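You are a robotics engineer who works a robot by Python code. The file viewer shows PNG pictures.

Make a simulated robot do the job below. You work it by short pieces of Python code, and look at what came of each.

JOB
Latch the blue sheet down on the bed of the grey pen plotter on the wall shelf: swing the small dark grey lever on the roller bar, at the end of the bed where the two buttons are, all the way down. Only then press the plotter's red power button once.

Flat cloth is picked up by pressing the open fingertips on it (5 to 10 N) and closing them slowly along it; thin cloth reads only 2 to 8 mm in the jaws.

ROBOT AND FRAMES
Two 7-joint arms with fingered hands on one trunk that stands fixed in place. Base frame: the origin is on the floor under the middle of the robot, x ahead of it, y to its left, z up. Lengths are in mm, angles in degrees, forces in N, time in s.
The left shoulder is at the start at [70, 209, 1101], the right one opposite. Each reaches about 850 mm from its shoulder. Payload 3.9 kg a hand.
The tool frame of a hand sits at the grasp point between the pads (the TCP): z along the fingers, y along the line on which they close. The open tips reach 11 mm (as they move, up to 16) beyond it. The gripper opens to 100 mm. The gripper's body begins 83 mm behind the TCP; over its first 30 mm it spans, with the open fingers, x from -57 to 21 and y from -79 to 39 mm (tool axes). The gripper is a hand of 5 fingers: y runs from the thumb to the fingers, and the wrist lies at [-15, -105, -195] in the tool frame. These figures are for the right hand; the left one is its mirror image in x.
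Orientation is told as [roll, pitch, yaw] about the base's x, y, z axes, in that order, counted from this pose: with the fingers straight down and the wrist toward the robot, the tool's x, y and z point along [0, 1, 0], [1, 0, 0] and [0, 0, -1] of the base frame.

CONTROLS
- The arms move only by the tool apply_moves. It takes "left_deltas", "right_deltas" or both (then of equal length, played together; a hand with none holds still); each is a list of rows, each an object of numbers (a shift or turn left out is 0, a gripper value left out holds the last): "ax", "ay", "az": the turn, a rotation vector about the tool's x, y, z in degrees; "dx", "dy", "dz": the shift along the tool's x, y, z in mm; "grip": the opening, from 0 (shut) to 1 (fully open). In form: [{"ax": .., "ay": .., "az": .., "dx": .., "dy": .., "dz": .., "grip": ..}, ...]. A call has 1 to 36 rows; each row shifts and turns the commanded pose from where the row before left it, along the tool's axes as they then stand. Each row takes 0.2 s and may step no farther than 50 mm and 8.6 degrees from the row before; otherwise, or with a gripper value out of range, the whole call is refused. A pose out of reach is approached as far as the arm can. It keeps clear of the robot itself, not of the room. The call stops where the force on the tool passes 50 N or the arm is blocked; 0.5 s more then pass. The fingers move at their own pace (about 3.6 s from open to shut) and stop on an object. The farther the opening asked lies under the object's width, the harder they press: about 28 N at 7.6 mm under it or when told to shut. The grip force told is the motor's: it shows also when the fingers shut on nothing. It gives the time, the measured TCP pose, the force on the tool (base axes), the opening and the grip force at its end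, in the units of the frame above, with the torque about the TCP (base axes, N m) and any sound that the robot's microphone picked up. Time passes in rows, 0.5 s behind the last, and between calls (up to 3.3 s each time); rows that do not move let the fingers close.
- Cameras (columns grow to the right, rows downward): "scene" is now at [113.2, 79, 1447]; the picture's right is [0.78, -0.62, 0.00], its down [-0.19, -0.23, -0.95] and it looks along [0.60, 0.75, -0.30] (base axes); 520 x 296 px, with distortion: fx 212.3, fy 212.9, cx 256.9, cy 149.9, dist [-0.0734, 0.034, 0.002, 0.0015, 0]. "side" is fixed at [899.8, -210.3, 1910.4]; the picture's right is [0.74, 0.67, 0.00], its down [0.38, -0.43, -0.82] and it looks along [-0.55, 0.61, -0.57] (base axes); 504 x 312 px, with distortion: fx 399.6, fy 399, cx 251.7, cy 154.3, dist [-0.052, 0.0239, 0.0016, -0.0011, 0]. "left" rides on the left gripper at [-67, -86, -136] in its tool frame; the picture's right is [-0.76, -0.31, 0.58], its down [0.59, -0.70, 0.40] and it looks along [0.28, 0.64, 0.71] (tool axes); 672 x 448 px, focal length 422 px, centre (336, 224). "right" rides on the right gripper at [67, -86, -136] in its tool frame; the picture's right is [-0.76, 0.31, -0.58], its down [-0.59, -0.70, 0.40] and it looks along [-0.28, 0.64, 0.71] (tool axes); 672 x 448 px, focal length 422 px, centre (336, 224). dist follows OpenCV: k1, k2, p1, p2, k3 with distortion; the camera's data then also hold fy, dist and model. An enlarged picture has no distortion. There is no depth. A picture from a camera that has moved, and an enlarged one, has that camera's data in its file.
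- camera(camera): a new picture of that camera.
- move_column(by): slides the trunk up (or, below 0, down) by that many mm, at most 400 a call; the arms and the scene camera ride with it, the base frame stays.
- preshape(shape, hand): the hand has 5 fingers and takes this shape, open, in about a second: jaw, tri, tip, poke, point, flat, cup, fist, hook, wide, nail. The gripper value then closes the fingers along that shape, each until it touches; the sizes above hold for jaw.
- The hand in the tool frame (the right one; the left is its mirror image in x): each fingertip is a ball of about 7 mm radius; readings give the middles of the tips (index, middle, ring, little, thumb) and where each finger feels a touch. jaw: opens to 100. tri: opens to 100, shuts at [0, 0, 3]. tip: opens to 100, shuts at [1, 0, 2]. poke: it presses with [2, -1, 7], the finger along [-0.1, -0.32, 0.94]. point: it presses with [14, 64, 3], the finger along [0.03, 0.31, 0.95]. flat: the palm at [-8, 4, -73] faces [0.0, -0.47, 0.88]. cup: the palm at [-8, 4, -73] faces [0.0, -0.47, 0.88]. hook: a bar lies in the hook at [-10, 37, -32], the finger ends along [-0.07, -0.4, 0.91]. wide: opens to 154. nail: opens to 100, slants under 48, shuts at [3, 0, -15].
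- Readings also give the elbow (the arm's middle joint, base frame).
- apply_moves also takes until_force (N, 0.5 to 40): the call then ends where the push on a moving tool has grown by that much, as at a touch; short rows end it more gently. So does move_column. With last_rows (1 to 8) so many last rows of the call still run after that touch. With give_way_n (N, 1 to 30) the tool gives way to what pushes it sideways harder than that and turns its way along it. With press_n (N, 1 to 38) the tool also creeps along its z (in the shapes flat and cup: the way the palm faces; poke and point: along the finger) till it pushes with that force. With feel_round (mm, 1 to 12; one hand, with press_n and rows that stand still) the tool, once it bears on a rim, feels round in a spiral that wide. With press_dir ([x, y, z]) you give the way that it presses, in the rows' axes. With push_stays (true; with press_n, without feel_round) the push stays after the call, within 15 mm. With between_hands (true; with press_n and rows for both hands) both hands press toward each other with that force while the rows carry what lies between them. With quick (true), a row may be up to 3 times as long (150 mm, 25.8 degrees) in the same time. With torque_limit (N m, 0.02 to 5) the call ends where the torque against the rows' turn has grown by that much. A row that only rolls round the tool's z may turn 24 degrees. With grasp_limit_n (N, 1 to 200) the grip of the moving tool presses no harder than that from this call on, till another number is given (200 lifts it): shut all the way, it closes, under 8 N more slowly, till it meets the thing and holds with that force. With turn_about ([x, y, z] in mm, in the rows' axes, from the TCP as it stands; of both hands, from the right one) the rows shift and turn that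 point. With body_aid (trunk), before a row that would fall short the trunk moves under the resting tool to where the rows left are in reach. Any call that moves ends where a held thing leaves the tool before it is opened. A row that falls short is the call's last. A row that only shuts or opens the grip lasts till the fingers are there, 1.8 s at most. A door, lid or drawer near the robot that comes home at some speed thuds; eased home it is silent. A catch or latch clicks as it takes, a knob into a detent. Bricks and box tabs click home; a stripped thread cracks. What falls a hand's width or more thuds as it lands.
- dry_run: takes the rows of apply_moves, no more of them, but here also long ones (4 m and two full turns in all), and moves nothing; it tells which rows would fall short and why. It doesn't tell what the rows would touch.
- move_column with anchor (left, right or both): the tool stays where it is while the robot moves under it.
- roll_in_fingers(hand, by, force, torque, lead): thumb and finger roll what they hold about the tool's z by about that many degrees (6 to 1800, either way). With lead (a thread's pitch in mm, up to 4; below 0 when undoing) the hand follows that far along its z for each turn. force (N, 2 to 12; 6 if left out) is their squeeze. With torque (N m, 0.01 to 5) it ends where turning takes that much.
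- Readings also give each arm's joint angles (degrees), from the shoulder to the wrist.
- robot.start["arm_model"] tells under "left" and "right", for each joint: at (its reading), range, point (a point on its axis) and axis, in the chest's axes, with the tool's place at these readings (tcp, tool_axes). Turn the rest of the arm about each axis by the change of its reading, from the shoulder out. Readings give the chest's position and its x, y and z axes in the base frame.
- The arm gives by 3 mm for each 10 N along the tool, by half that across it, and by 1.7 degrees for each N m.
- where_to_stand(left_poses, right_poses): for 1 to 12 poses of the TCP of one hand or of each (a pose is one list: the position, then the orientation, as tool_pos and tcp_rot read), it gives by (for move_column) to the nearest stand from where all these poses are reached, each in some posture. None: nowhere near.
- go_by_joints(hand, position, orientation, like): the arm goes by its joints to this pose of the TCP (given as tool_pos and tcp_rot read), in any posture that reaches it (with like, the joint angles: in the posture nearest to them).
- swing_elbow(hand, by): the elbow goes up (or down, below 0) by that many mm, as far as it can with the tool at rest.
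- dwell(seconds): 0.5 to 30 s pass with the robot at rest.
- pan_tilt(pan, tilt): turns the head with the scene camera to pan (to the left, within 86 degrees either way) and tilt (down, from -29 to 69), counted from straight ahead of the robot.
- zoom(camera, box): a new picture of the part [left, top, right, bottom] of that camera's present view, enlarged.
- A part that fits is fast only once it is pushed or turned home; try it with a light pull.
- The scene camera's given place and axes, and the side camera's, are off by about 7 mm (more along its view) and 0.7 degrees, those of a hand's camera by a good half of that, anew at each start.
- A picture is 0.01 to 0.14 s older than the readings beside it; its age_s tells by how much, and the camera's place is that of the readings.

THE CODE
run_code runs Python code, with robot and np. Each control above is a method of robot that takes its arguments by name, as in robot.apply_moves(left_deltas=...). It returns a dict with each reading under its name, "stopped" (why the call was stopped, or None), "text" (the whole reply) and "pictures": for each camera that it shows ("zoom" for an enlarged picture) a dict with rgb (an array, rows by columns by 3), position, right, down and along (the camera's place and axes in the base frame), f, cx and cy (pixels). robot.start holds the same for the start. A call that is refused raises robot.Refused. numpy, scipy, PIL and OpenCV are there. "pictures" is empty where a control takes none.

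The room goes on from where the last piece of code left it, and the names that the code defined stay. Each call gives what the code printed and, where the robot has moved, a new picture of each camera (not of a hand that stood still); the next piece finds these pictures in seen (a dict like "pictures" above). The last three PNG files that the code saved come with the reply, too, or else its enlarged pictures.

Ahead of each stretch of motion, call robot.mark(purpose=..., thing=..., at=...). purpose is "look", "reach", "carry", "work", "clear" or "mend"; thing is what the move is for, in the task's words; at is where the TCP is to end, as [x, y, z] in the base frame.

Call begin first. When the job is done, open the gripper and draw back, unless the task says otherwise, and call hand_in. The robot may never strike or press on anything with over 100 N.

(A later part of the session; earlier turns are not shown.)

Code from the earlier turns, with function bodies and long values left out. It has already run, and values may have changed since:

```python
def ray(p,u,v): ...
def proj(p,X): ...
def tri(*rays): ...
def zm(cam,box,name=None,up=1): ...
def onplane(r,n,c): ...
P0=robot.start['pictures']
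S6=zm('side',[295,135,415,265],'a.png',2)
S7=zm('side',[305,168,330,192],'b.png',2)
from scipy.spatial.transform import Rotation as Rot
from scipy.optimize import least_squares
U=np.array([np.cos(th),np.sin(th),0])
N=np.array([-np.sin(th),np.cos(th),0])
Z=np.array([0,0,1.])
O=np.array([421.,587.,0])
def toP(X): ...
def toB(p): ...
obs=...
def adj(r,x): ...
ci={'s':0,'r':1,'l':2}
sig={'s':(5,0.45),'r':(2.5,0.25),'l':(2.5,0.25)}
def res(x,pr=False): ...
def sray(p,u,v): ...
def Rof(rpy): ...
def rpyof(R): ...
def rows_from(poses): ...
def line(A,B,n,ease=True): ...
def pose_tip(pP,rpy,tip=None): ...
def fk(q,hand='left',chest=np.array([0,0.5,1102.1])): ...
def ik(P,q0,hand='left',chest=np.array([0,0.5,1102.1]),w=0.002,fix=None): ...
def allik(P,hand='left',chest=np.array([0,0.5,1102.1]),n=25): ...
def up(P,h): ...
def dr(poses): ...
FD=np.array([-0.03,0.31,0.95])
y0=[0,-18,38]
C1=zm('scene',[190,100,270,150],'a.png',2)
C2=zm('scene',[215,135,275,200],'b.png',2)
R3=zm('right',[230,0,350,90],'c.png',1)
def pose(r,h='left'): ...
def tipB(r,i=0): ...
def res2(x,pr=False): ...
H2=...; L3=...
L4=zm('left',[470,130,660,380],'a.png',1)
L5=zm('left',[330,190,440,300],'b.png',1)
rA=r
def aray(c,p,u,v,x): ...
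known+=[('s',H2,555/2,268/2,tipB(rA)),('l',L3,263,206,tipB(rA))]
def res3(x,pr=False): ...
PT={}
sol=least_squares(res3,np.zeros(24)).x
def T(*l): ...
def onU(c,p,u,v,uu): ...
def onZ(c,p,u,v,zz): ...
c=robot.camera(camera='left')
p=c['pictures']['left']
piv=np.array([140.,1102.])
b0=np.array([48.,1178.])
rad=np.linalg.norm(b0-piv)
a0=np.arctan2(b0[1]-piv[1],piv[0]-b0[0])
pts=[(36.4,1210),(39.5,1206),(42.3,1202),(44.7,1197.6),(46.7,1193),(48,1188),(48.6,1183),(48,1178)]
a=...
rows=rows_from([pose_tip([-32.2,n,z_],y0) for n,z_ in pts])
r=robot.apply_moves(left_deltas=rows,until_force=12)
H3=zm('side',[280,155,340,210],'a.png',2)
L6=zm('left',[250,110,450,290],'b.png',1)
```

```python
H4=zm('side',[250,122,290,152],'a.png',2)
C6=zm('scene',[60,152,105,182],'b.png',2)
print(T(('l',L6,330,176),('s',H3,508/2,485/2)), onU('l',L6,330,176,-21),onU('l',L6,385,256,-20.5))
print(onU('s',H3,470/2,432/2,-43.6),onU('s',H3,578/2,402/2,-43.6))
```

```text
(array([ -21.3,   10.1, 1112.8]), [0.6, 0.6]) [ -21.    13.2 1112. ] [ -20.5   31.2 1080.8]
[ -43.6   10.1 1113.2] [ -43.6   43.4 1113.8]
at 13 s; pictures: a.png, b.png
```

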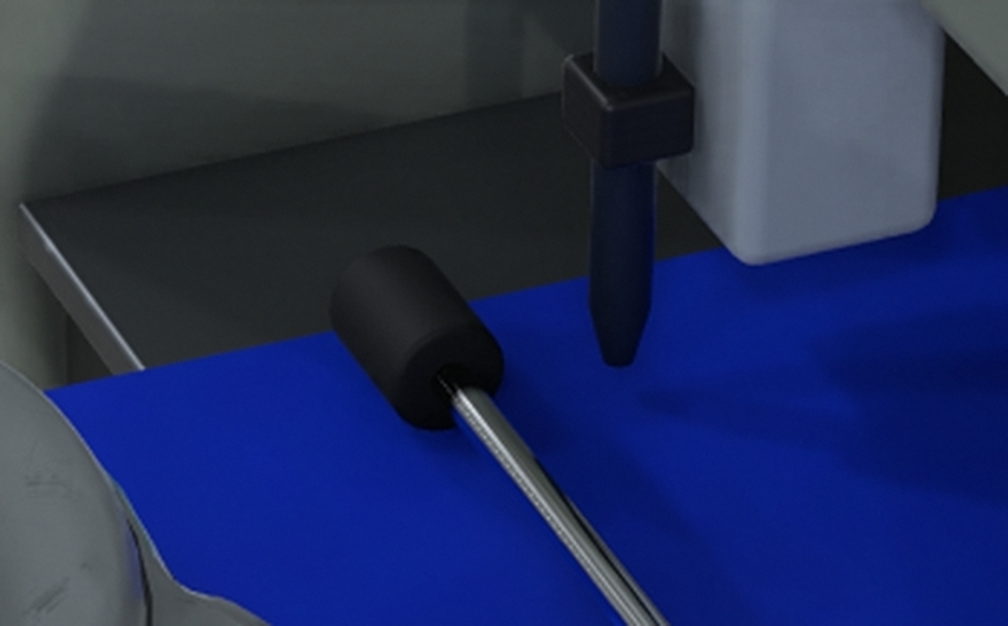

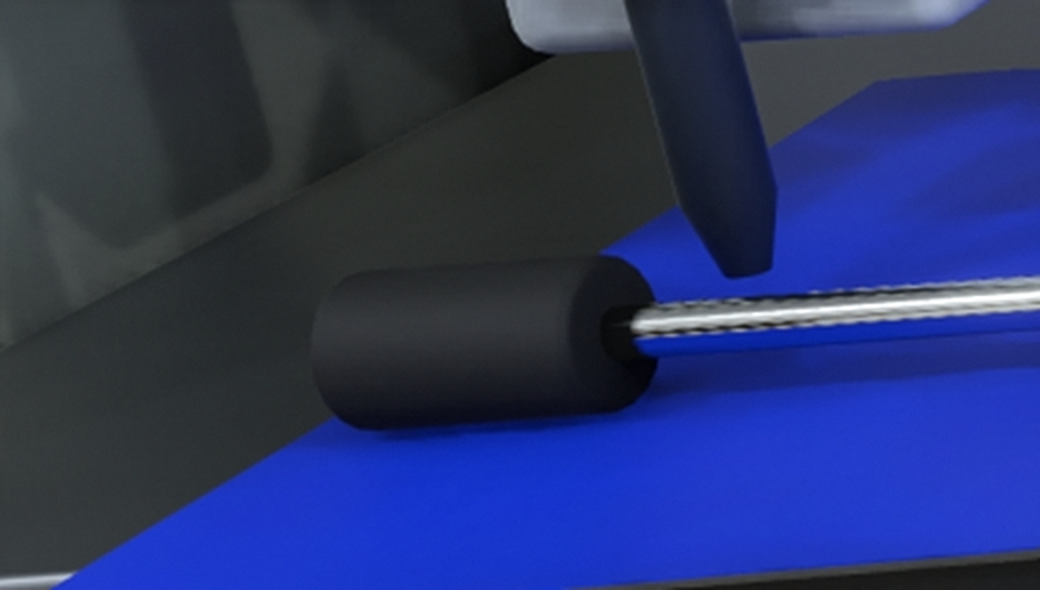

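```python
print('roller axis',T(('s',H4,452/2,378/2),('c',C6,614/2,333/2)))
print('sheet at bed edge',T(('s',H4,143/2,370/2),('c',C6,78/2,573/2)))
X=toB(T(('s',H4,452/2,378/2),('c',C6,614/2,333/2))[0]);print('dia',157/2/C6['f']*((X-C6['position'])@C6['along']))
print(robot.dry_run(left_deltas=[{'dx':0}])['text'])
c0=pose(r)
for h in (100,120,140):
  for rpy in ([0,-45,50],[0,-40,50],[0,-35,50],[10,-40,42],[10,-35,42],[20,-35,35],[0,-40,45]):
      D=pose_tip([-32,0,1040+h],(np.array(y0)*2+rpy)/3);D2=pose_tip([-20,-35,1040+h],(np.array(y0)+rpy)/2);E=pose_tip([41,-45,1040+h],rpy);F=pose_tip([41,-12,1040+h],rpy)
      f=Rof(rpy)@FD
      print(h,rpy,np.round([f@U,f@N,f[2]],2),dr([c0,D,D2,E,F])[:125])
```

```text
roller axis (array([-411. ,   33.5, 1085.8]), [0.4, 0.4])
sheet at bed edge (array([-453.2,  -11.7, 1073.3]), [0.6, 0.6])
dia 22.6667519487035
every row is in reach
left fingertips at the last pose, as now bent (base frame): [[403.0, 621.0, 1113.0], [316.0, 584.0, 1127.0], [304.0, 591.0, 1131.0], [298.0, 600.0, 1135.0], [375.0, 594.0, 1122.0]]
100 [0, -45, 50] [ 0.23  0.86 -0.45] every row is in reach
100 [0, -40, 50] [ 0.22  0.82 -0.53] every row is in reach
100 [0, -35, 50] [ 0.21  0.77 -0.6 ] every row is in reach
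100 [10, -40, 42] [ 0.18  0.83 -0.52] every row is in reach
100 [10, -35, 42] [ 0.16  0.79 -0.59] every row is in reach
100 [20, -35, 35] [ 0.1   0.82 -0.56] every row is in reach
100 [0, -40, 45] [ 0.29  0.8  -0.53] every row is in reach
120 [0, -45, 50] [ 0.23  0.86 -0.45] every row is in reach
120 [0, -40, 50] [ 0.22  0.82 -0.53] every row is in reach
120 [0, -35, 50] [ 0.21  0.77 -0.6 ] every row is in reach
120 [10, -40, 42] [ 0.18  0.83 -0.52] every row is in reach
120 [10, -35, 42] [ 0.16  0.79 -0.59] every row is in reach
120 [20, -35, 35] [ 0.1   0.82 -0.56] every row is in reach
120 [0, -40, 45] [ 0.29  0.8  -0.53] every row is in reach
140 [0, -45, 50] [ 0.23  0.86 -0.45] every row is in reach
140 [0, -40, 50] [ 0.22  0.82 -0.53] every row is in reach
140 [0, -35, 50] [ 0.21  0.77 -0.6 ] every row is in reach
140 [10, -40, 42] [ 0.18  0.83 -0.52] every row is in reach
140 [10, -35, 42] [ 0.16  0.79 -0.59] every row is in reach
140 [20, -35, 35] [ 0.1   0.82 -0.56] every row is in reach
140 [0, -40, 45] [ 0.29  0.8  -0.53] every row is in reach
at 13 s; pictures: scene, side
```

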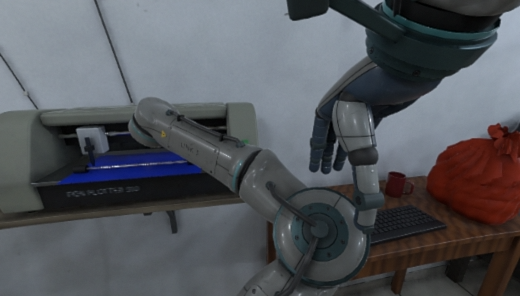

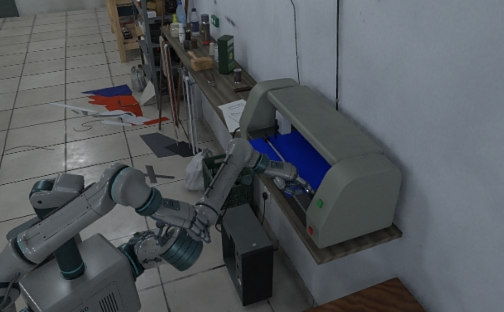

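```python
from scipy.interpolate import CubicSpline
y1=[4,-43,48]
W=np.array([[-32,22,1113],[-32,16,1129],[-31,-8,1139],[-15,-33,1140],[12,-42,1140],[40.6,-42,1140.]])
s=np.r_[0,np.cumsum(np.linalg.norm(np.diff(W,axis=0),axis=1))];cs=CubicSpline(s/s[-1],W,bc_type='natural')
n=10;poses=[]
for i in range(n+1):
    t=i/n;t=0.5*t+0.5*(3*t*t-2*t**3);k=np.clip((t-0.1)/0.9,0,1)
    poses.append(pose_tip(cs(t),np.array(y0)*(1-k)+np.array(y1)*k))
rows=rows_from(poses)
d=robot.dry_run(left_deltas=rows);print(d['text'])
if 'every row' in d['text']:
    robot.mark(purpose='reach',thing="plotter's red power button",at=[float(v) for v in pose_tip([40.6,-42,1040],y1)[0].round(0)])
    r=robot.apply_moves(left_deltas=rows);print(r['text']);print(toP(tipB(r)))
    H5=zm('side',[250,122,290,152],'a.png',2)
    H6=zm('side',[275,165,345,245],'b.png',2)
    C7=zm('scene',[60,152,105,182],'c.png',2)
```

```text
every row is in reach
left fingertips at the last pose, as now bent (base frame): [[438.0, 531.0, 1140.0], [362.0, 478.0, 1115.0], [348.0, 481.0, 1118.0], [340.0, 488.0, 1122.0], [416.0, 499.0, 1132.0]]
t: 16.2
left_tool_pos: [399.9, 506.0, 1094.2]
left_tcp_rot: [3.7, -42.7, 48.1]
left_ft_force: [-1.0, 0.3, -0.5]
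left_moment: [0.04, 0.01, -0.01]
left_grip_width: 93.2
left_gripper_force: 0.0
left_shape: point
left_fingertips: [[-14.3, 61.7, -3.8], [9.8, -19.1, -44.5], [23.1, -22.3, -50.9], [34.0, -20.5, -53.7], [-17.7, 30.1, -24.1]]
left_joint angles: [81.1, -23.3, -140.2, 132.0, 153.8, -92.2, -21.1]
left_elbow: [344.5, 113.2, 939.8]
right_tool_pos: [312.3, 190.7, 1201.3]
right_tcp_rot: [0.0, 0.0, 55.5]
right_ft_force: [0.6, 0.4, -0.9]
right_moment: [-0.04, -0.01, 0.03]
right_grip_width: 99.7
right_gripper_force: 0.1
right_shape: jaw
right_fingertips: [[5.8, 54.8, -0.5], [-11.3, 56.8, 3.9], [-28.5, 57.0, -0.3], [-42.9, 53.5, -21.3], [0.3, -58.7, 3.2]]
right_joint angles: [164.4, 0.3, 76.9, 62.8, 2.0, -92.0, 40.9]
right_elbow: [154.4, -176.6, 1239.5]
left joints allow a turn about the tool's z of: [80.0, 0.0]
trunk travel left (down, up): [-603.0, 237.0]
chest position: [-0.3, 0.2, 962.6]
chest axes: [[1.0, 0.0, 0.0], [0.0, 1.0, 0.0002], [0.0, -0.0002, 1.0]]
head pan, tilt: [51.4, 17.4]
[  43.2  -43.5 1138.2]
at 16 s; pictures: scene, left, side, a.png, b.png, c.png
```

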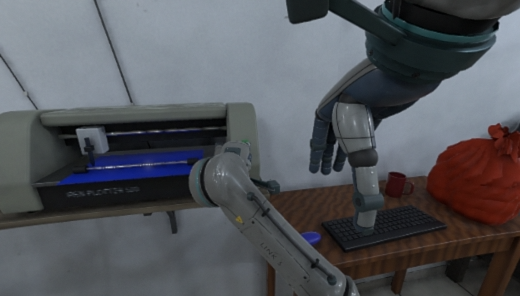

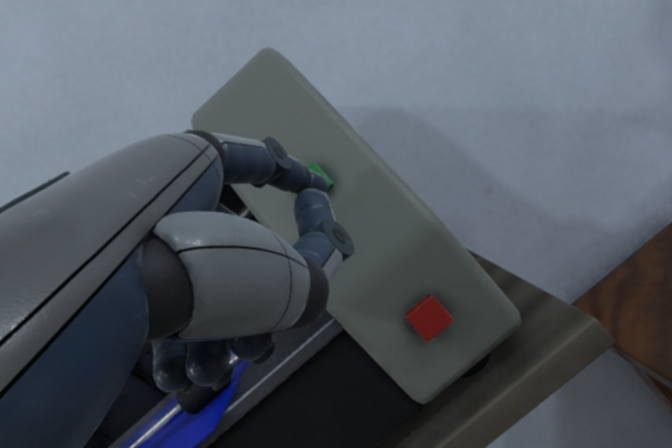

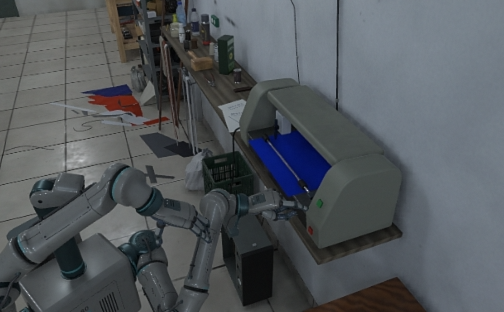

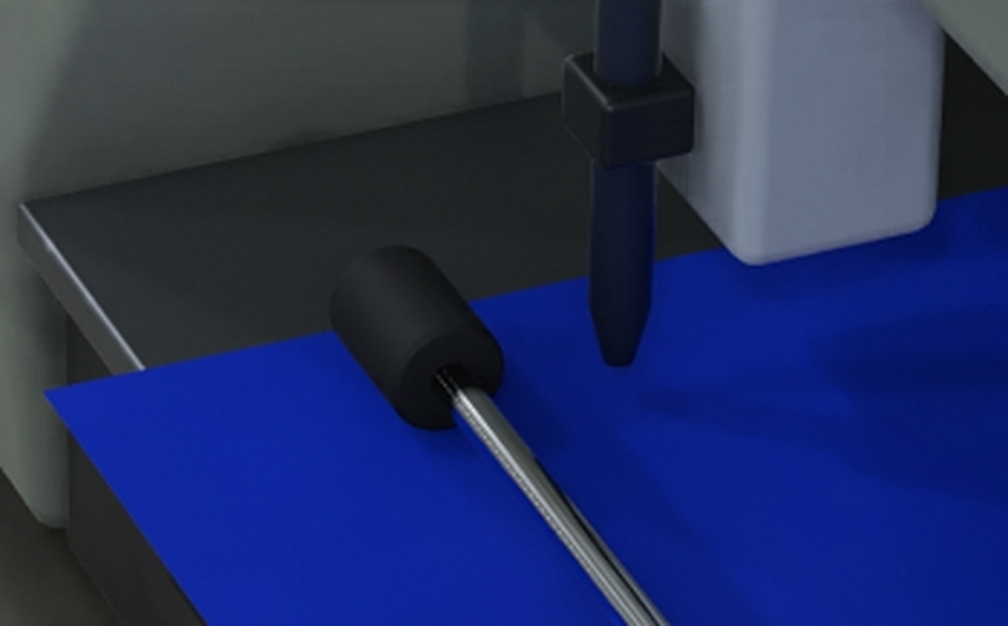

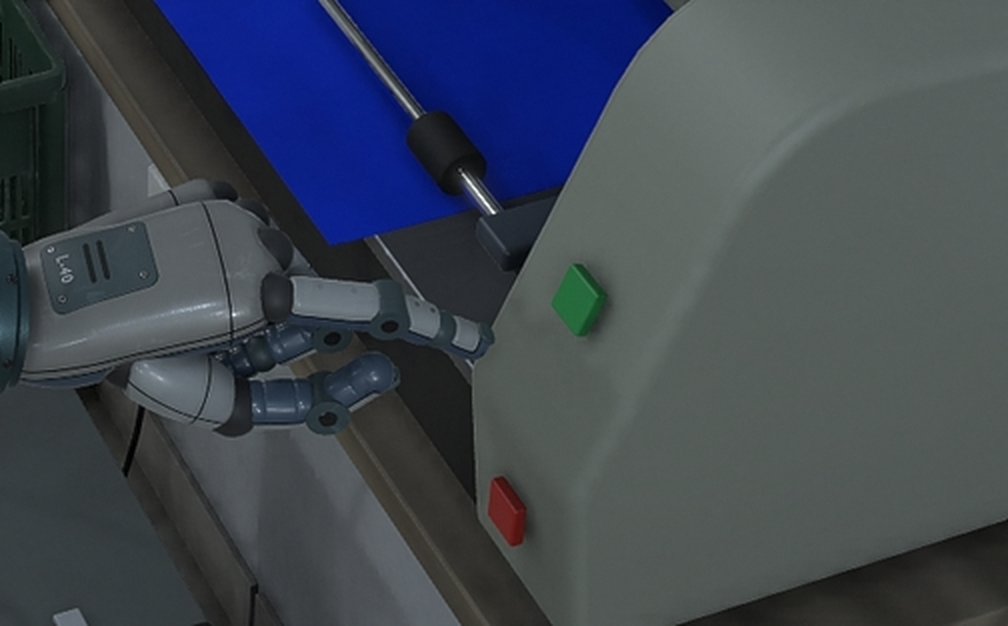

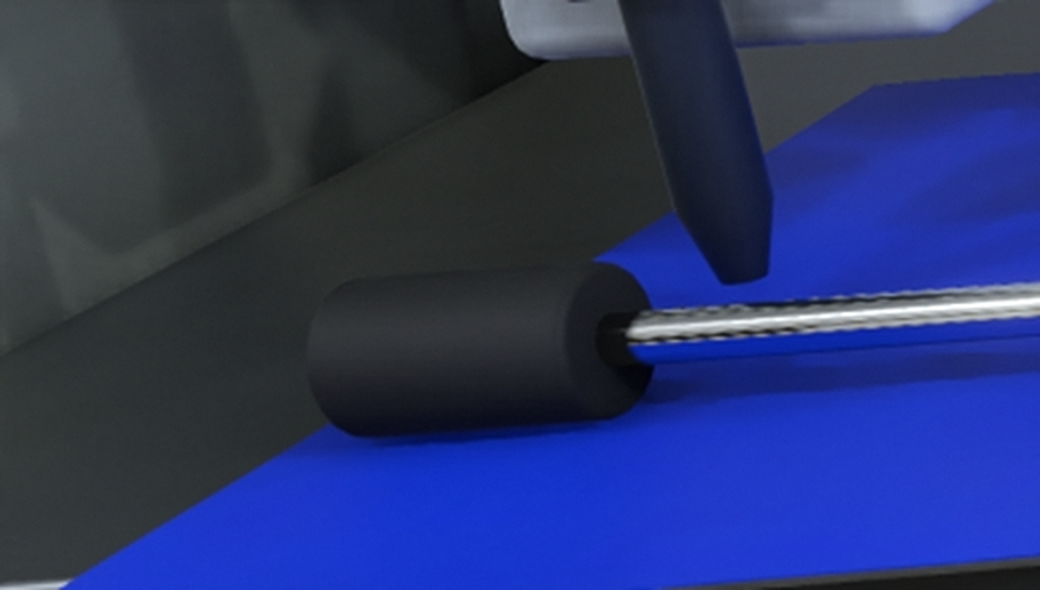

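```python
X=T(('r',P0['right'],215,279),('l',P0['left'],511,229));print('table corner',X,toB(X[0]),'elbow',toP(r['left_elbow']))
print('shelf corner',T(('l',seen['left'],596,319),('c',C2,742/2,538/2),('s',S6,328/2,603/2)))
L7=zm('left',[380,270,480,360],'a.png')
m=(L7['rgb'][...,0].astype(int)-L7['rgb'][...,1]>30);yy,xx=np.nonzero(m);print(xx.mean(),yy.mean())
print('red',T(('l',L7,xx.mean()+3,yy.mean()+3),('l',L4,575,292),('s',H6,505/2,512/2),('r',R3,343,203)))
print('tip seen',T(('s',H6,474/2,340/2),('l',seen['left'],316,184)),toP(tipB(r)))
```

```text
table corner (array([ 146.8, -174.8,  833.6]), [2.5, 2.5]) [472.4422184  364.60625421 833.6       ] elbow [ 146.9 -456.9  939.8]
shelf corner (array([109.5, -19.3, 979.2]), [1.7, 0.8, 0.8])
330.0275763811936 235.9984802912775
red (array([  40.4,  -17.7, 1040.7]), [2.1, 0.4, 1.1, 1.0])
tip seen (array([  43.6,  -40.7, 1139.8]), [0.8, 0.8]) [  43.2  -43.5 1138.2]
at 16 s; pictures: a.png
```

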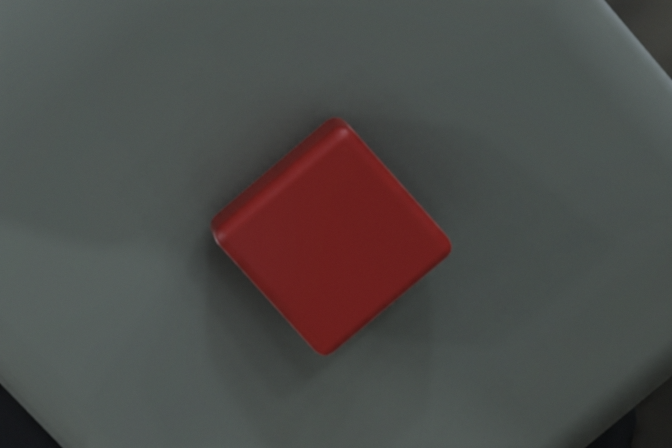

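```python
r=robot.move_column(by=-99);print(r['text']);print(toP(tipB(r)))
H7=zm('side',[280,200,335,250],'a.png',2)
L8=zm('left',[260,130,380,230],'b.png')
C8=zm('scene',[190,90,300,190],'c.png',2)
d=robot.dry_run(left_deltas=[{'dx':0}]);print(d['text'])
```

```text
t: 17.9
left_tool_pos: [398.2, 506.9, 994.6]
left_tcp_rot: [3.7, -42.6, 48.1]
left_ft_force: [-0.2, -0.1, 0.1]
left_moment: [0.0, 0.0, 0.0]
left_grip_width: 93.2
left_gripper_force: 0.1
left_shape: point
left_fingertips: [[-14.3, 61.7, -3.8], [9.8, -19.1, -44.5], [23.1, -22.3, -50.9], [34.0, -20.5, -53.7], [-17.7, 30.1, -24.1]]
left_joint angles: [81.5, -23.4, -140.1, 131.9, 153.6, -92.3, -21.3]
left_elbow: [340.9, 114.4, 843.6]
right_tool_pos: [312.6, 190.3, 1103.5]
right_tcp_rot: [0.0, 0.0, 55.5]
right_ft_force: [0.0, -0.1, -0.5]
right_moment: [0.01, 0.02, 0.02]
right_grip_width: 99.7
right_gripper_force: 0.0
right_shape: jaw
right_fingertips: [[5.8, 54.8, -0.5], [-11.3, 56.8, 3.9], [-28.5, 57.0, -0.3], [-42.9, 53.5, -21.3], [0.3, -58.7, 3.2]]
right_joint angles: [164.4, 0.2, 77.0, 62.5, 2.1, -92.3, 41.0]
right_elbow: [154.4, -179.4, 1139.0]
trunk travel left (down, up): [-504.0, 336.0]
chest position: [-0.4, -0.5, 861.5]
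chest axes: [[1.0, 0.0, 0.0003], [0.0, 1.0, 0.0002], [-0.0003, -0.0002, 1.0]]
head pan, tilt: [51.4, 17.4]
[  41.3  -43.4 1038.5]
every row is in reach
left fingertips at the last pose, as now bent (base frame): [[439.0, 529.0, 1039.0], [364.0, 478.0, 1015.0], [350.0, 481.0, 1018.0], [341.0, 487.0, 1022.0], [418.0, 498.0, 1032.0]]
at 18 s; pictures: scene, right, left, side, a.png, b.png, c.png
```

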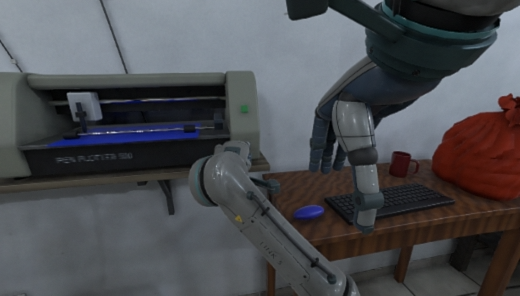

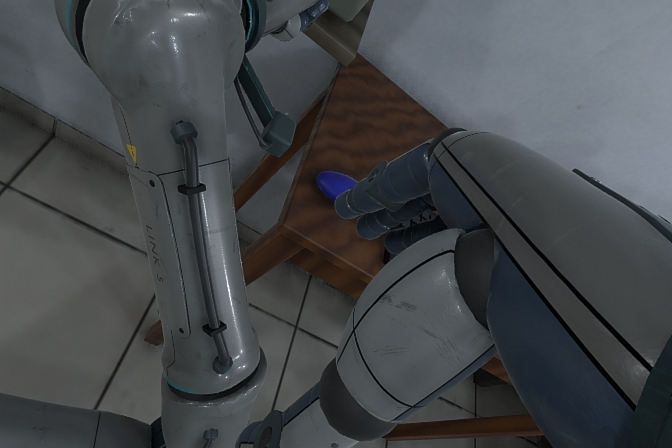

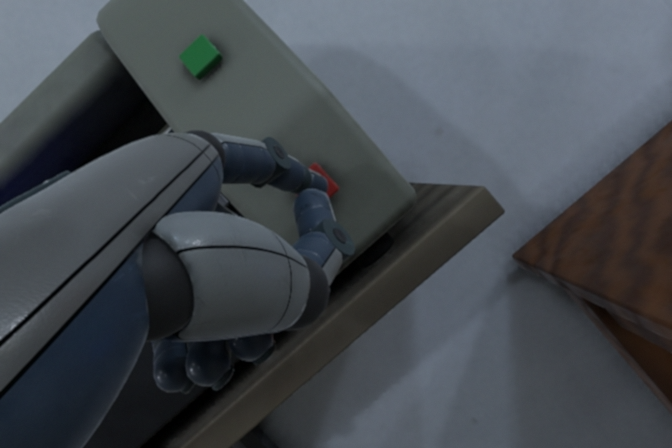

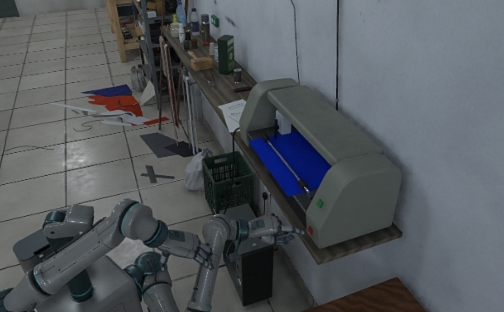

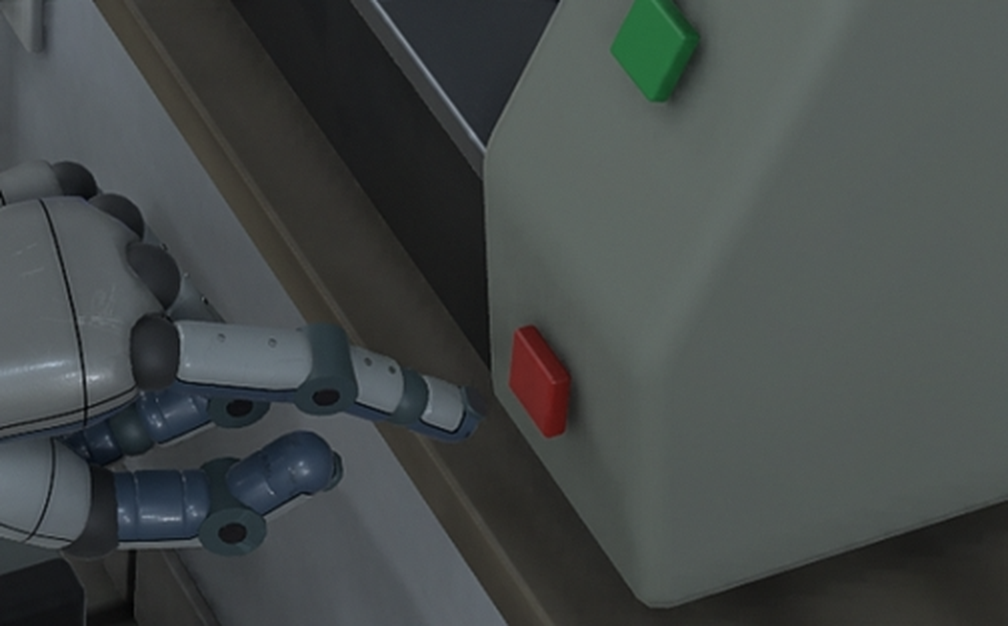

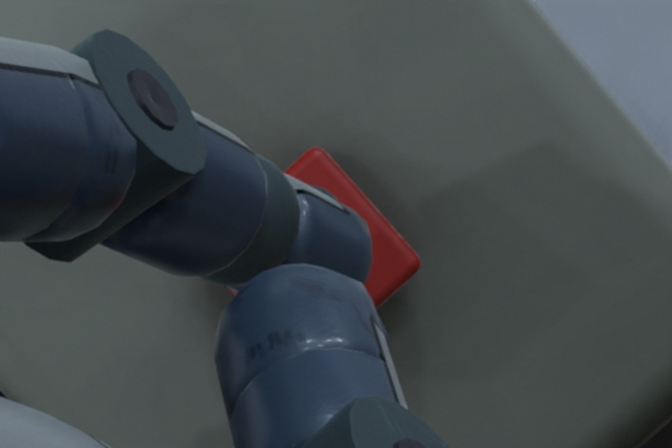

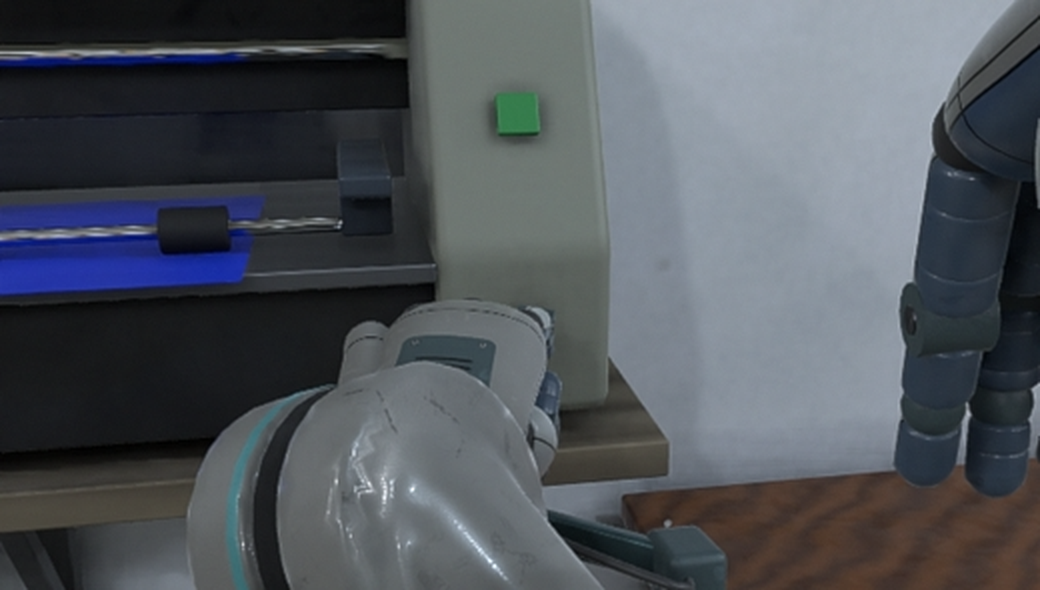

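```python
Rm=pose(r)[1]
def rowP(dP,R): 
    v=R.T@(U*dP[0]+N*dP[1]+Z*dP[2]);return dict(dx=float(v[0]),dy=float(v[1]),dz=float(v[2]))
rows=[rowP([-0.4,4,0.6],Rm)]*4+[rowP([0,1.5,0],Rm)]*13
d=robot.dry_run(left_deltas=rows);print(d['text'])
B0=zm('side',[298,222,322,242],'a.png',2)
if 'every row' in d['text']:
    robot.mark(purpose='work',thing="plotter's red power button",at=[float(v) for v in (pose(r)[0]+N*23+Z*2).round(0)])
    r=robot.apply_moves(left_deltas=rows,until_force=9);print(r['text']);print(toP(tipB(r)))
    B1=zm('side',[298,222,322,242],'b.png',2)
    L9=zm('left',[260,130,380,230],'c.png')
```

```text
every row is in reach
left fingertips at the last pose, as now bent (base frame): [[454.0, 562.0, 1042.0], [379.0, 510.0, 1018.0], [365.0, 513.0, 1021.0], [356.0, 520.0, 1025.0], [433.0, 531.0, 1035.0]]
t: 20.4
left_tool_pos: [407.3, 522.6, 999.7]
left_tcp_rot: [4.0, -43.5, 47.6]
left_ft_force: [-3.2, -6.0, -1.1]
left_moment: [0.25, -0.05, -0.19]
left_grip_width: 0.0
left_gripper_force: 0.0
left_shape: point
left_fingertips: [[-14.0, 59.7, -0.1], [9.8, -19.1, -44.5], [23.1, -22.3, -50.9], [34.0, -20.5, -53.7], [-17.7, 30.1, -24.1]]
left_touch: [[-10.4, 66.3, 1.9], -, -, -, -]
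left_joint angles: [83.1, -21.2, -137.4, 129.3, 155.8, -90.6, -23.0]
left_elbow: [345.1, 123.7, 850.3]
right_tool_pos: [310.1, 189.5, 1103.2]
right_tcp_rot: [0.0, -0.1, 55.5]
right_ft_force: [-0.4, 0.5, 0.6]
right_moment: [0.02, 0.0, 0.0]
right_grip_width: 99.7
right_gripper_force: 0.1
right_shape: jaw
right_fingertips: [[5.8, 54.8, -0.5], [-11.3, 56.8, 3.9], [-28.5, 57.0, -0.3], [-42.9, 53.5, -21.3], [0.3, -58.7, 3.2]]
right_joint angles: [164.5, 0.2, 77.0, 62.6, 2.1, -92.2, 41.0]
right_elbow: [151.9, -180.8, 1136.7]
left joints allow a turn about the tool's z of: [90.0, -10.0]
trunk travel left (down, up): [-504.0, 336.0]
chest position: [-1.4, -0.9, 862.7]
chest axes: [[1.0, -0.0001, 0.0004], [0.0001, 1.0, 0.0012], [-0.0004, -0.0012, 1.0]]
head pan, tilt: [51.4, 17.4]
heard: click
stopped in row 10 (left hand): the force on the tool changed by as much as was asked; the commanded pose now lies on the row's line, as far along as the tool got
[  42.2  -25.  1040.2]
at 20 s; pictures: scene, left, side, a.png, b.png, c.png
```

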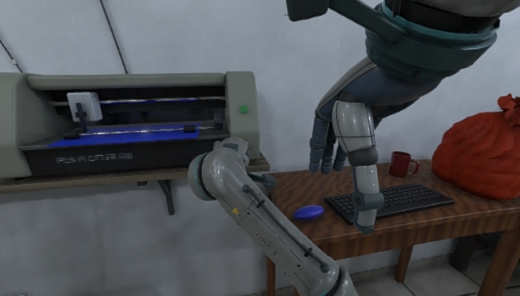

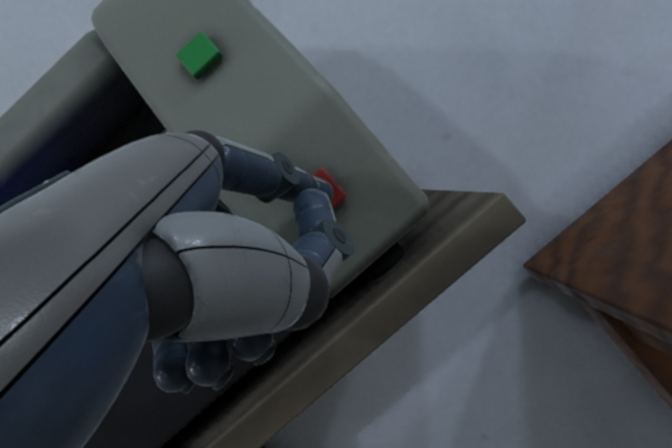

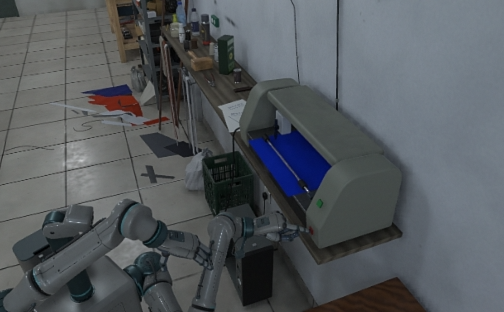

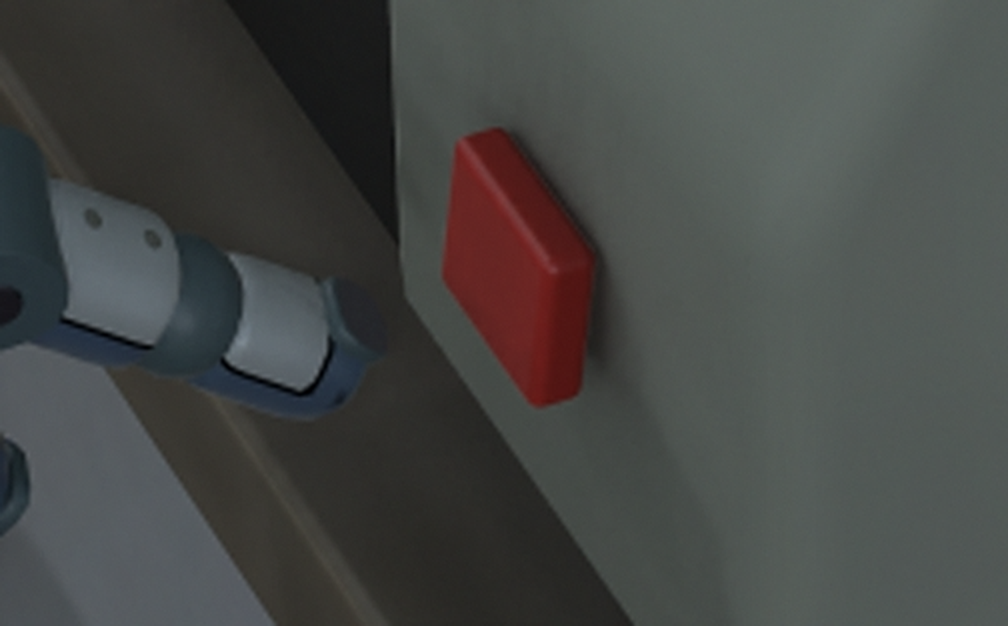

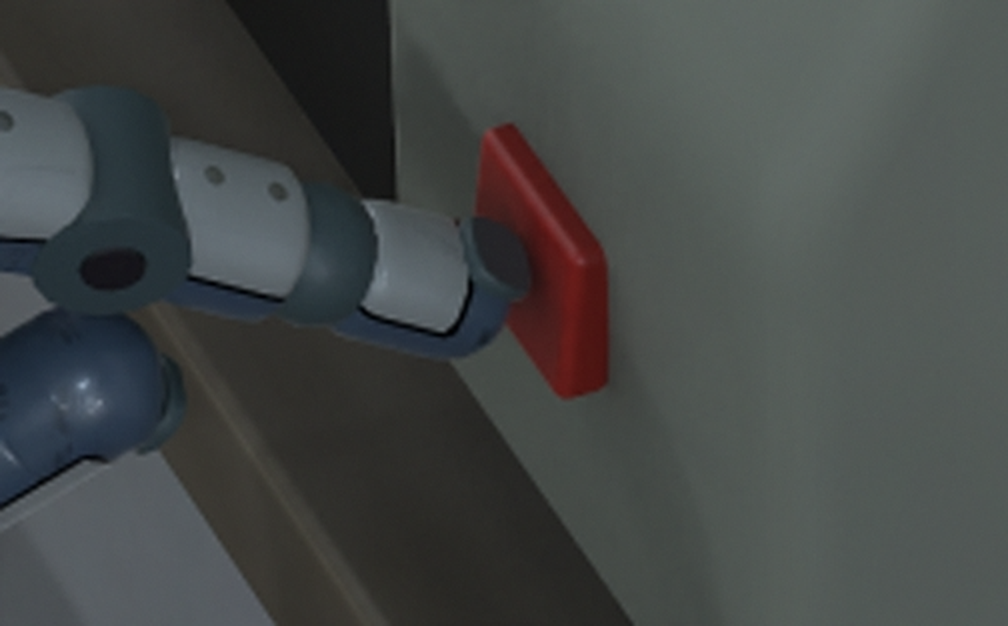

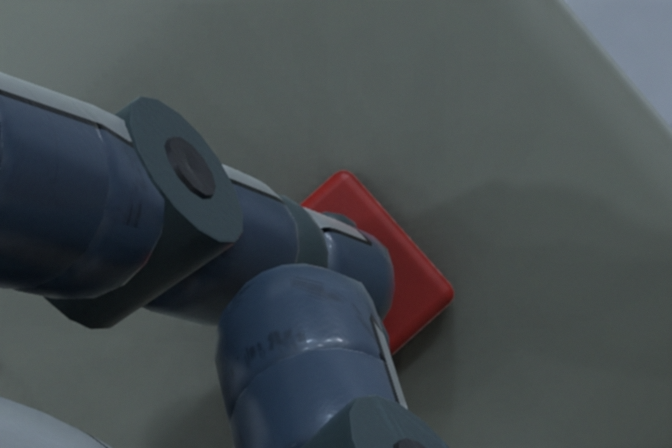

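```python
best=None
for endP,y2 in (([20,-140,1090],[2,-22,38]),([0,-135,1110],[0,-20,35]),([0,-125,1130],[0,-15,35])):
    W=np.array([[41,-22,1040],[41,-50,1043],[(41+endP[0])/2+4,-95,1040+(endP[2]-1040)*0.42],endP],float)
    s=np.r_[0,np.cumsum(np.linalg.norm(np.diff(W,axis=0),axis=1))];cs=CubicSpline(s/s[-1],W,bc_type='natural')
    n=8;poses=[]
    for i in range(n+1):
        t=i/n;t=0.5*t+0.5*(3*t*t-2*t**3);k=np.clip((t-0.12)/0.88,0,1)
        poses.append(pose_tip(cs(t),np.array(y1)*(1-k)+np.array(y2)*k))
    rows=rows_from(poses)
    d=robot.dry_run(left_deltas=rows);print(d['text'])
    if 'every row' in d['text']: best=rows;break
if best:
    robot.mark(purpose='clear',thing="plotter's red power button",at=[float(v) for v in poses[-1][0].round(0)])
    r=robot.apply_moves(left_deltas=best);print(r['text']);print(toP(tipB(r)))
    B2=zm('side',[230,70,420,270],'a.png',2)
    H8=zm('side',[275,165,345,245],'b.png',2)
    C9=zm('scene',[20,60,280,200],'c.png',2)
```

```text
every row is in reach
left fingertips at the last pose, as now bent (base frame): [[372.0, 452.0, 1089.0], [288.0, 414.0, 1101.0], [276.0, 421.0, 1106.0], [270.0, 430.0, 1110.0], [347.0, 426.0, 1099.0]]
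t: 22.7
left_tool_pos: [321.5, 430.5, 1067.0]
left_tcp_rot: [2.0, -21.8, 38.1]
left_ft_force: [-0.1, -0.1, 0.4]
left_moment: [-0.02, 0.0, 0.01]
left_grip_width: 0.0
left_gripper_force: 0.1
left_shape: point
left_fingertips: [[-14.2, 62.4, -2.8], [9.8, -19.1, -44.5], [23.1, -22.3, -50.9], [33.6, -19.3, -54.8], [-17.7, 30.1, -24.1]]
left_joint angles: [110.7, -21.3, -145.4, 116.1, 145.4, -134.6, -7.3]
left_elbow: [316.8, 119.4, 982.1]
right_tool_pos: [311.9, 190.9, 1102.0]
right_tcp_rot: [0.0, 0.0, 55.5]
right_ft_force: [0.1, -0.4, 0.1]
right_moment: [0.02, 0.0, 0.01]
right_grip_width: 99.7
right_gripper_force: 0.0
right_shape: jaw
right_fingertips: [[5.8, 54.8, -0.5], [-11.3, 56.8, 3.9], [-28.5, 57.0, -0.3], [-42.9, 53.5, -21.3], [0.3, -58.7, 3.2]]
right_joint angles: [164.5, 0.3, 77.0, 62.6, 2.1, -92.1, 41.0]
right_elbow: [153.3, -181.5, 1137.3]
left joints allow a turn about the tool's z of: [0.0, 0.0]
trunk travel left (down, up): [-504.0, 336.0]
chest position: [0.1, 0.6, 862.4]
chest axes: [[1.0, 0.0, -0.0001], [0.0, 1.0, 0.0001], [0.0001, -0.0001, 1.0]]
head pan, tilt: [51.4, 17.4]
[  19.4 -138.9 1092.3]
at 23 s; pictures: scene, left, side, a.png, b.png, c.png
```

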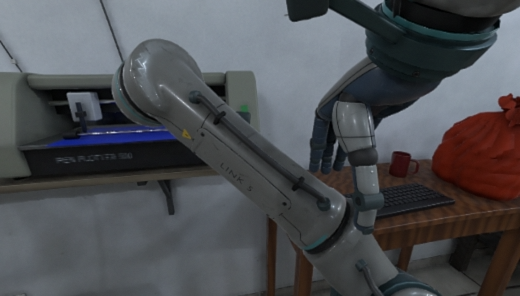

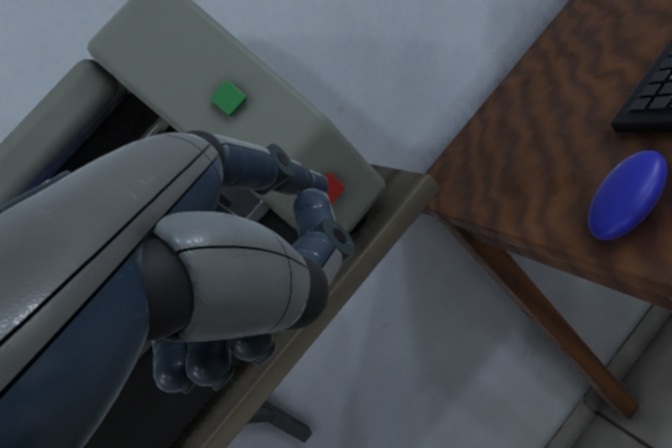

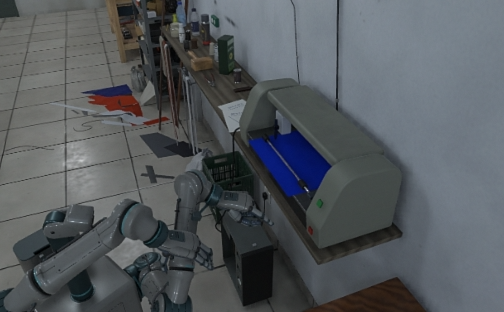

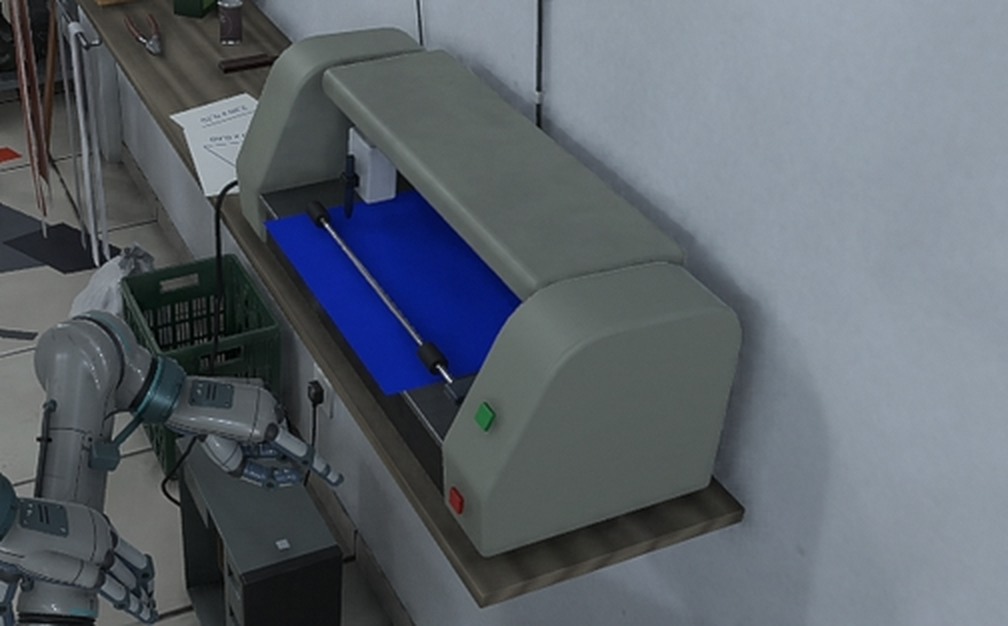

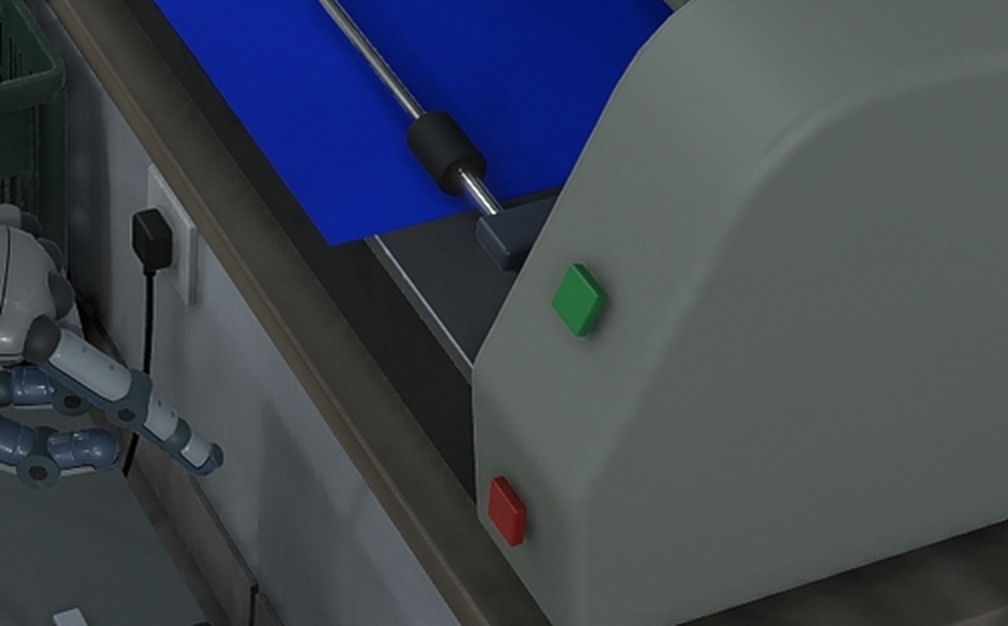

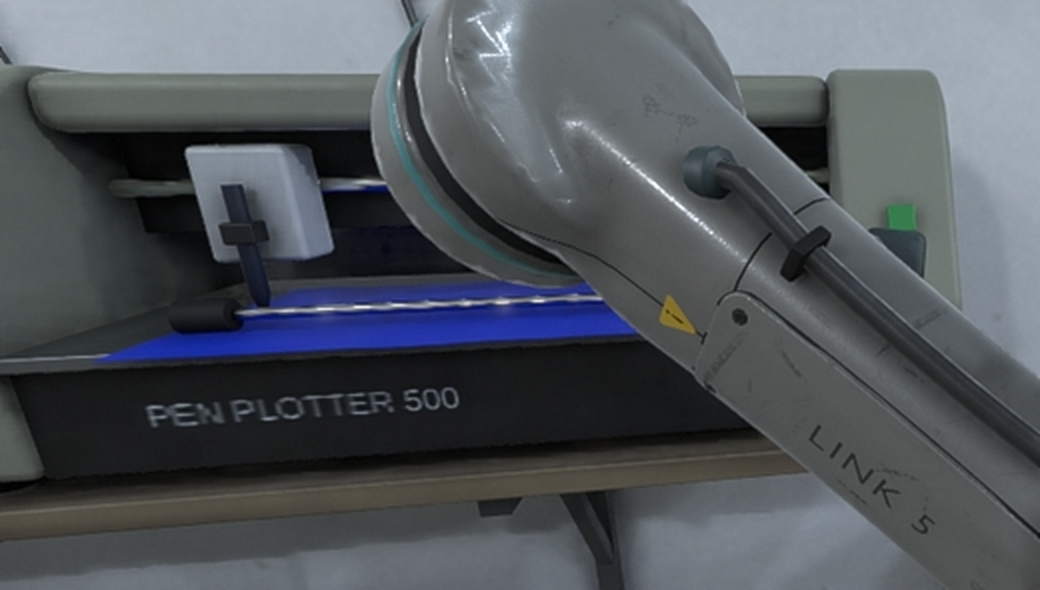

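```python
r=robot.preshape(shape='jaw',hand='left');print(r['text'])
H9=zm('side',[275,165,345,245],'a.png',2)
```

```text
t: 23.6
left_tool_pos: [321.6, 430.8, 1066.7]
left_tcp_rot: [1.9, -21.8, 38.2]
left_ft_force: [-0.5, 0.7, -0.3]
left_moment: [0.02, 0.02, 0.04]
left_grip_width: 95.7
left_gripper_force: 0.1
left_shape: jaw
left_fingertips: [[-7.1, 57.0, -0.3], [10.3, 48.7, 4.6], [28.5, 48.7, 3.3], [42.7, 45.5, -17.3], [-1.1, -53.6, 4.0]]
left_joint angles: [110.7, -21.3, -145.3, 116.1, 145.4, -134.5, -7.3]
left_elbow: [316.8, 119.4, 982.1]
right_tool_pos: [311.9, 191.0, 1101.9]
right_tcp_rot: [0.0, 0.0, 55.5]
right_ft_force: [0.2, -0.2, -0.4]
right_moment: [0.02, 0.01, 0.07]
right_grip_width: 99.7
right_gripper_force: 0.0
right_shape: jaw
right_fingertips: [[5.8, 54.8, -0.5], [-11.3, 56.8, 3.9], [-28.5, 57.0, -0.3], [-42.9, 53.5, -21.3], [0.3, -58.7, 3.2]]
right_joint angles: [164.5, 0.3, 77.0, 62.6, 2.1, -92.1, 41.0]
right_elbow: [153.3, -181.5, 1137.3]
trunk travel left (down, up): [-504.0, 336.0]
chest position: [-0.0, 0.7, 862.4]
chest axes: [[1.0, 0.0, 0.0], [0.0, 1.0, 0.0], [0.0, 0.0, 1.0]]
head pan, tilt: [51.4, 17.4]
at 24 s; pictures: scene, left, side, a.png
```

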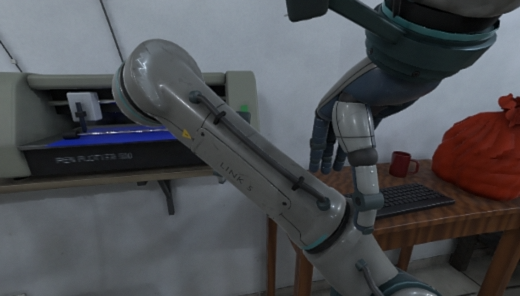

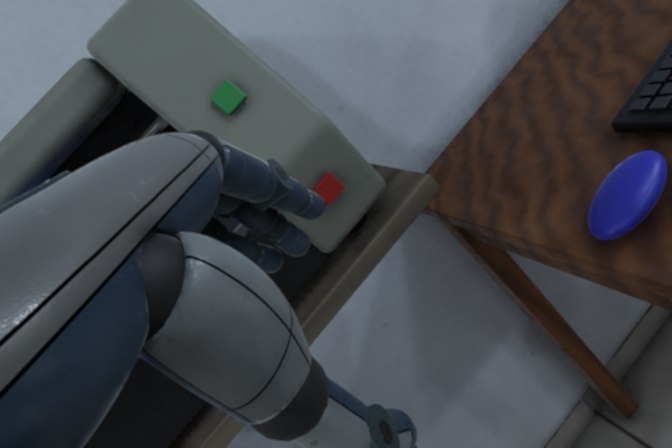

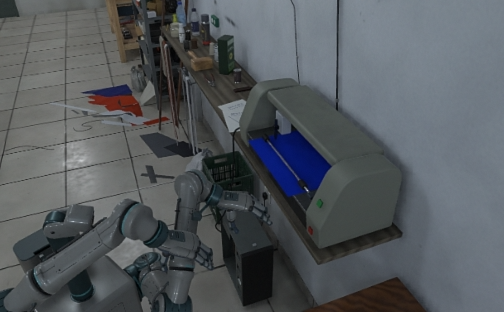

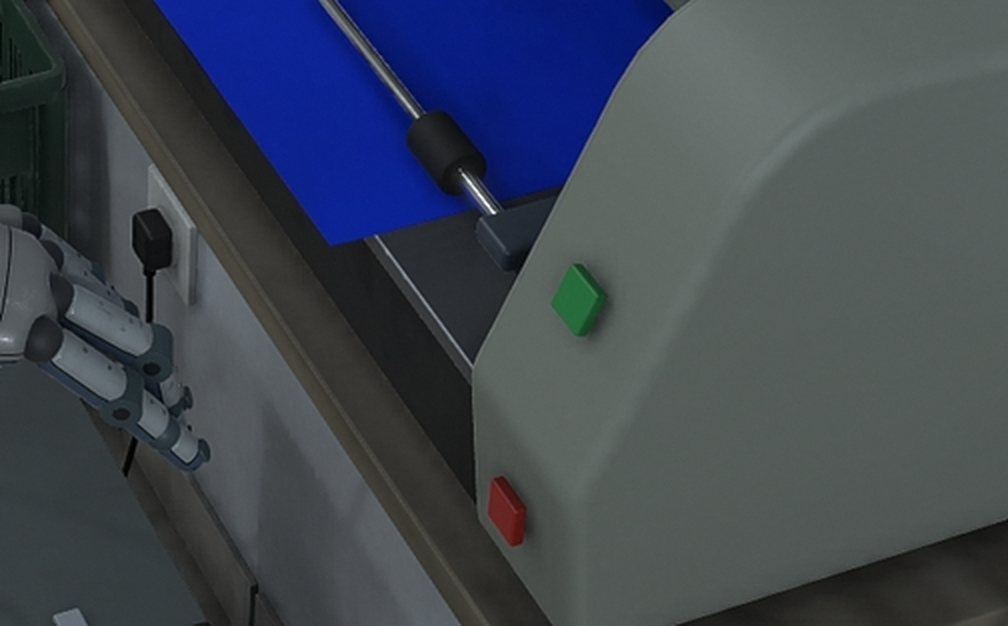

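Request:
hand_in()

```text
Handed in.
```

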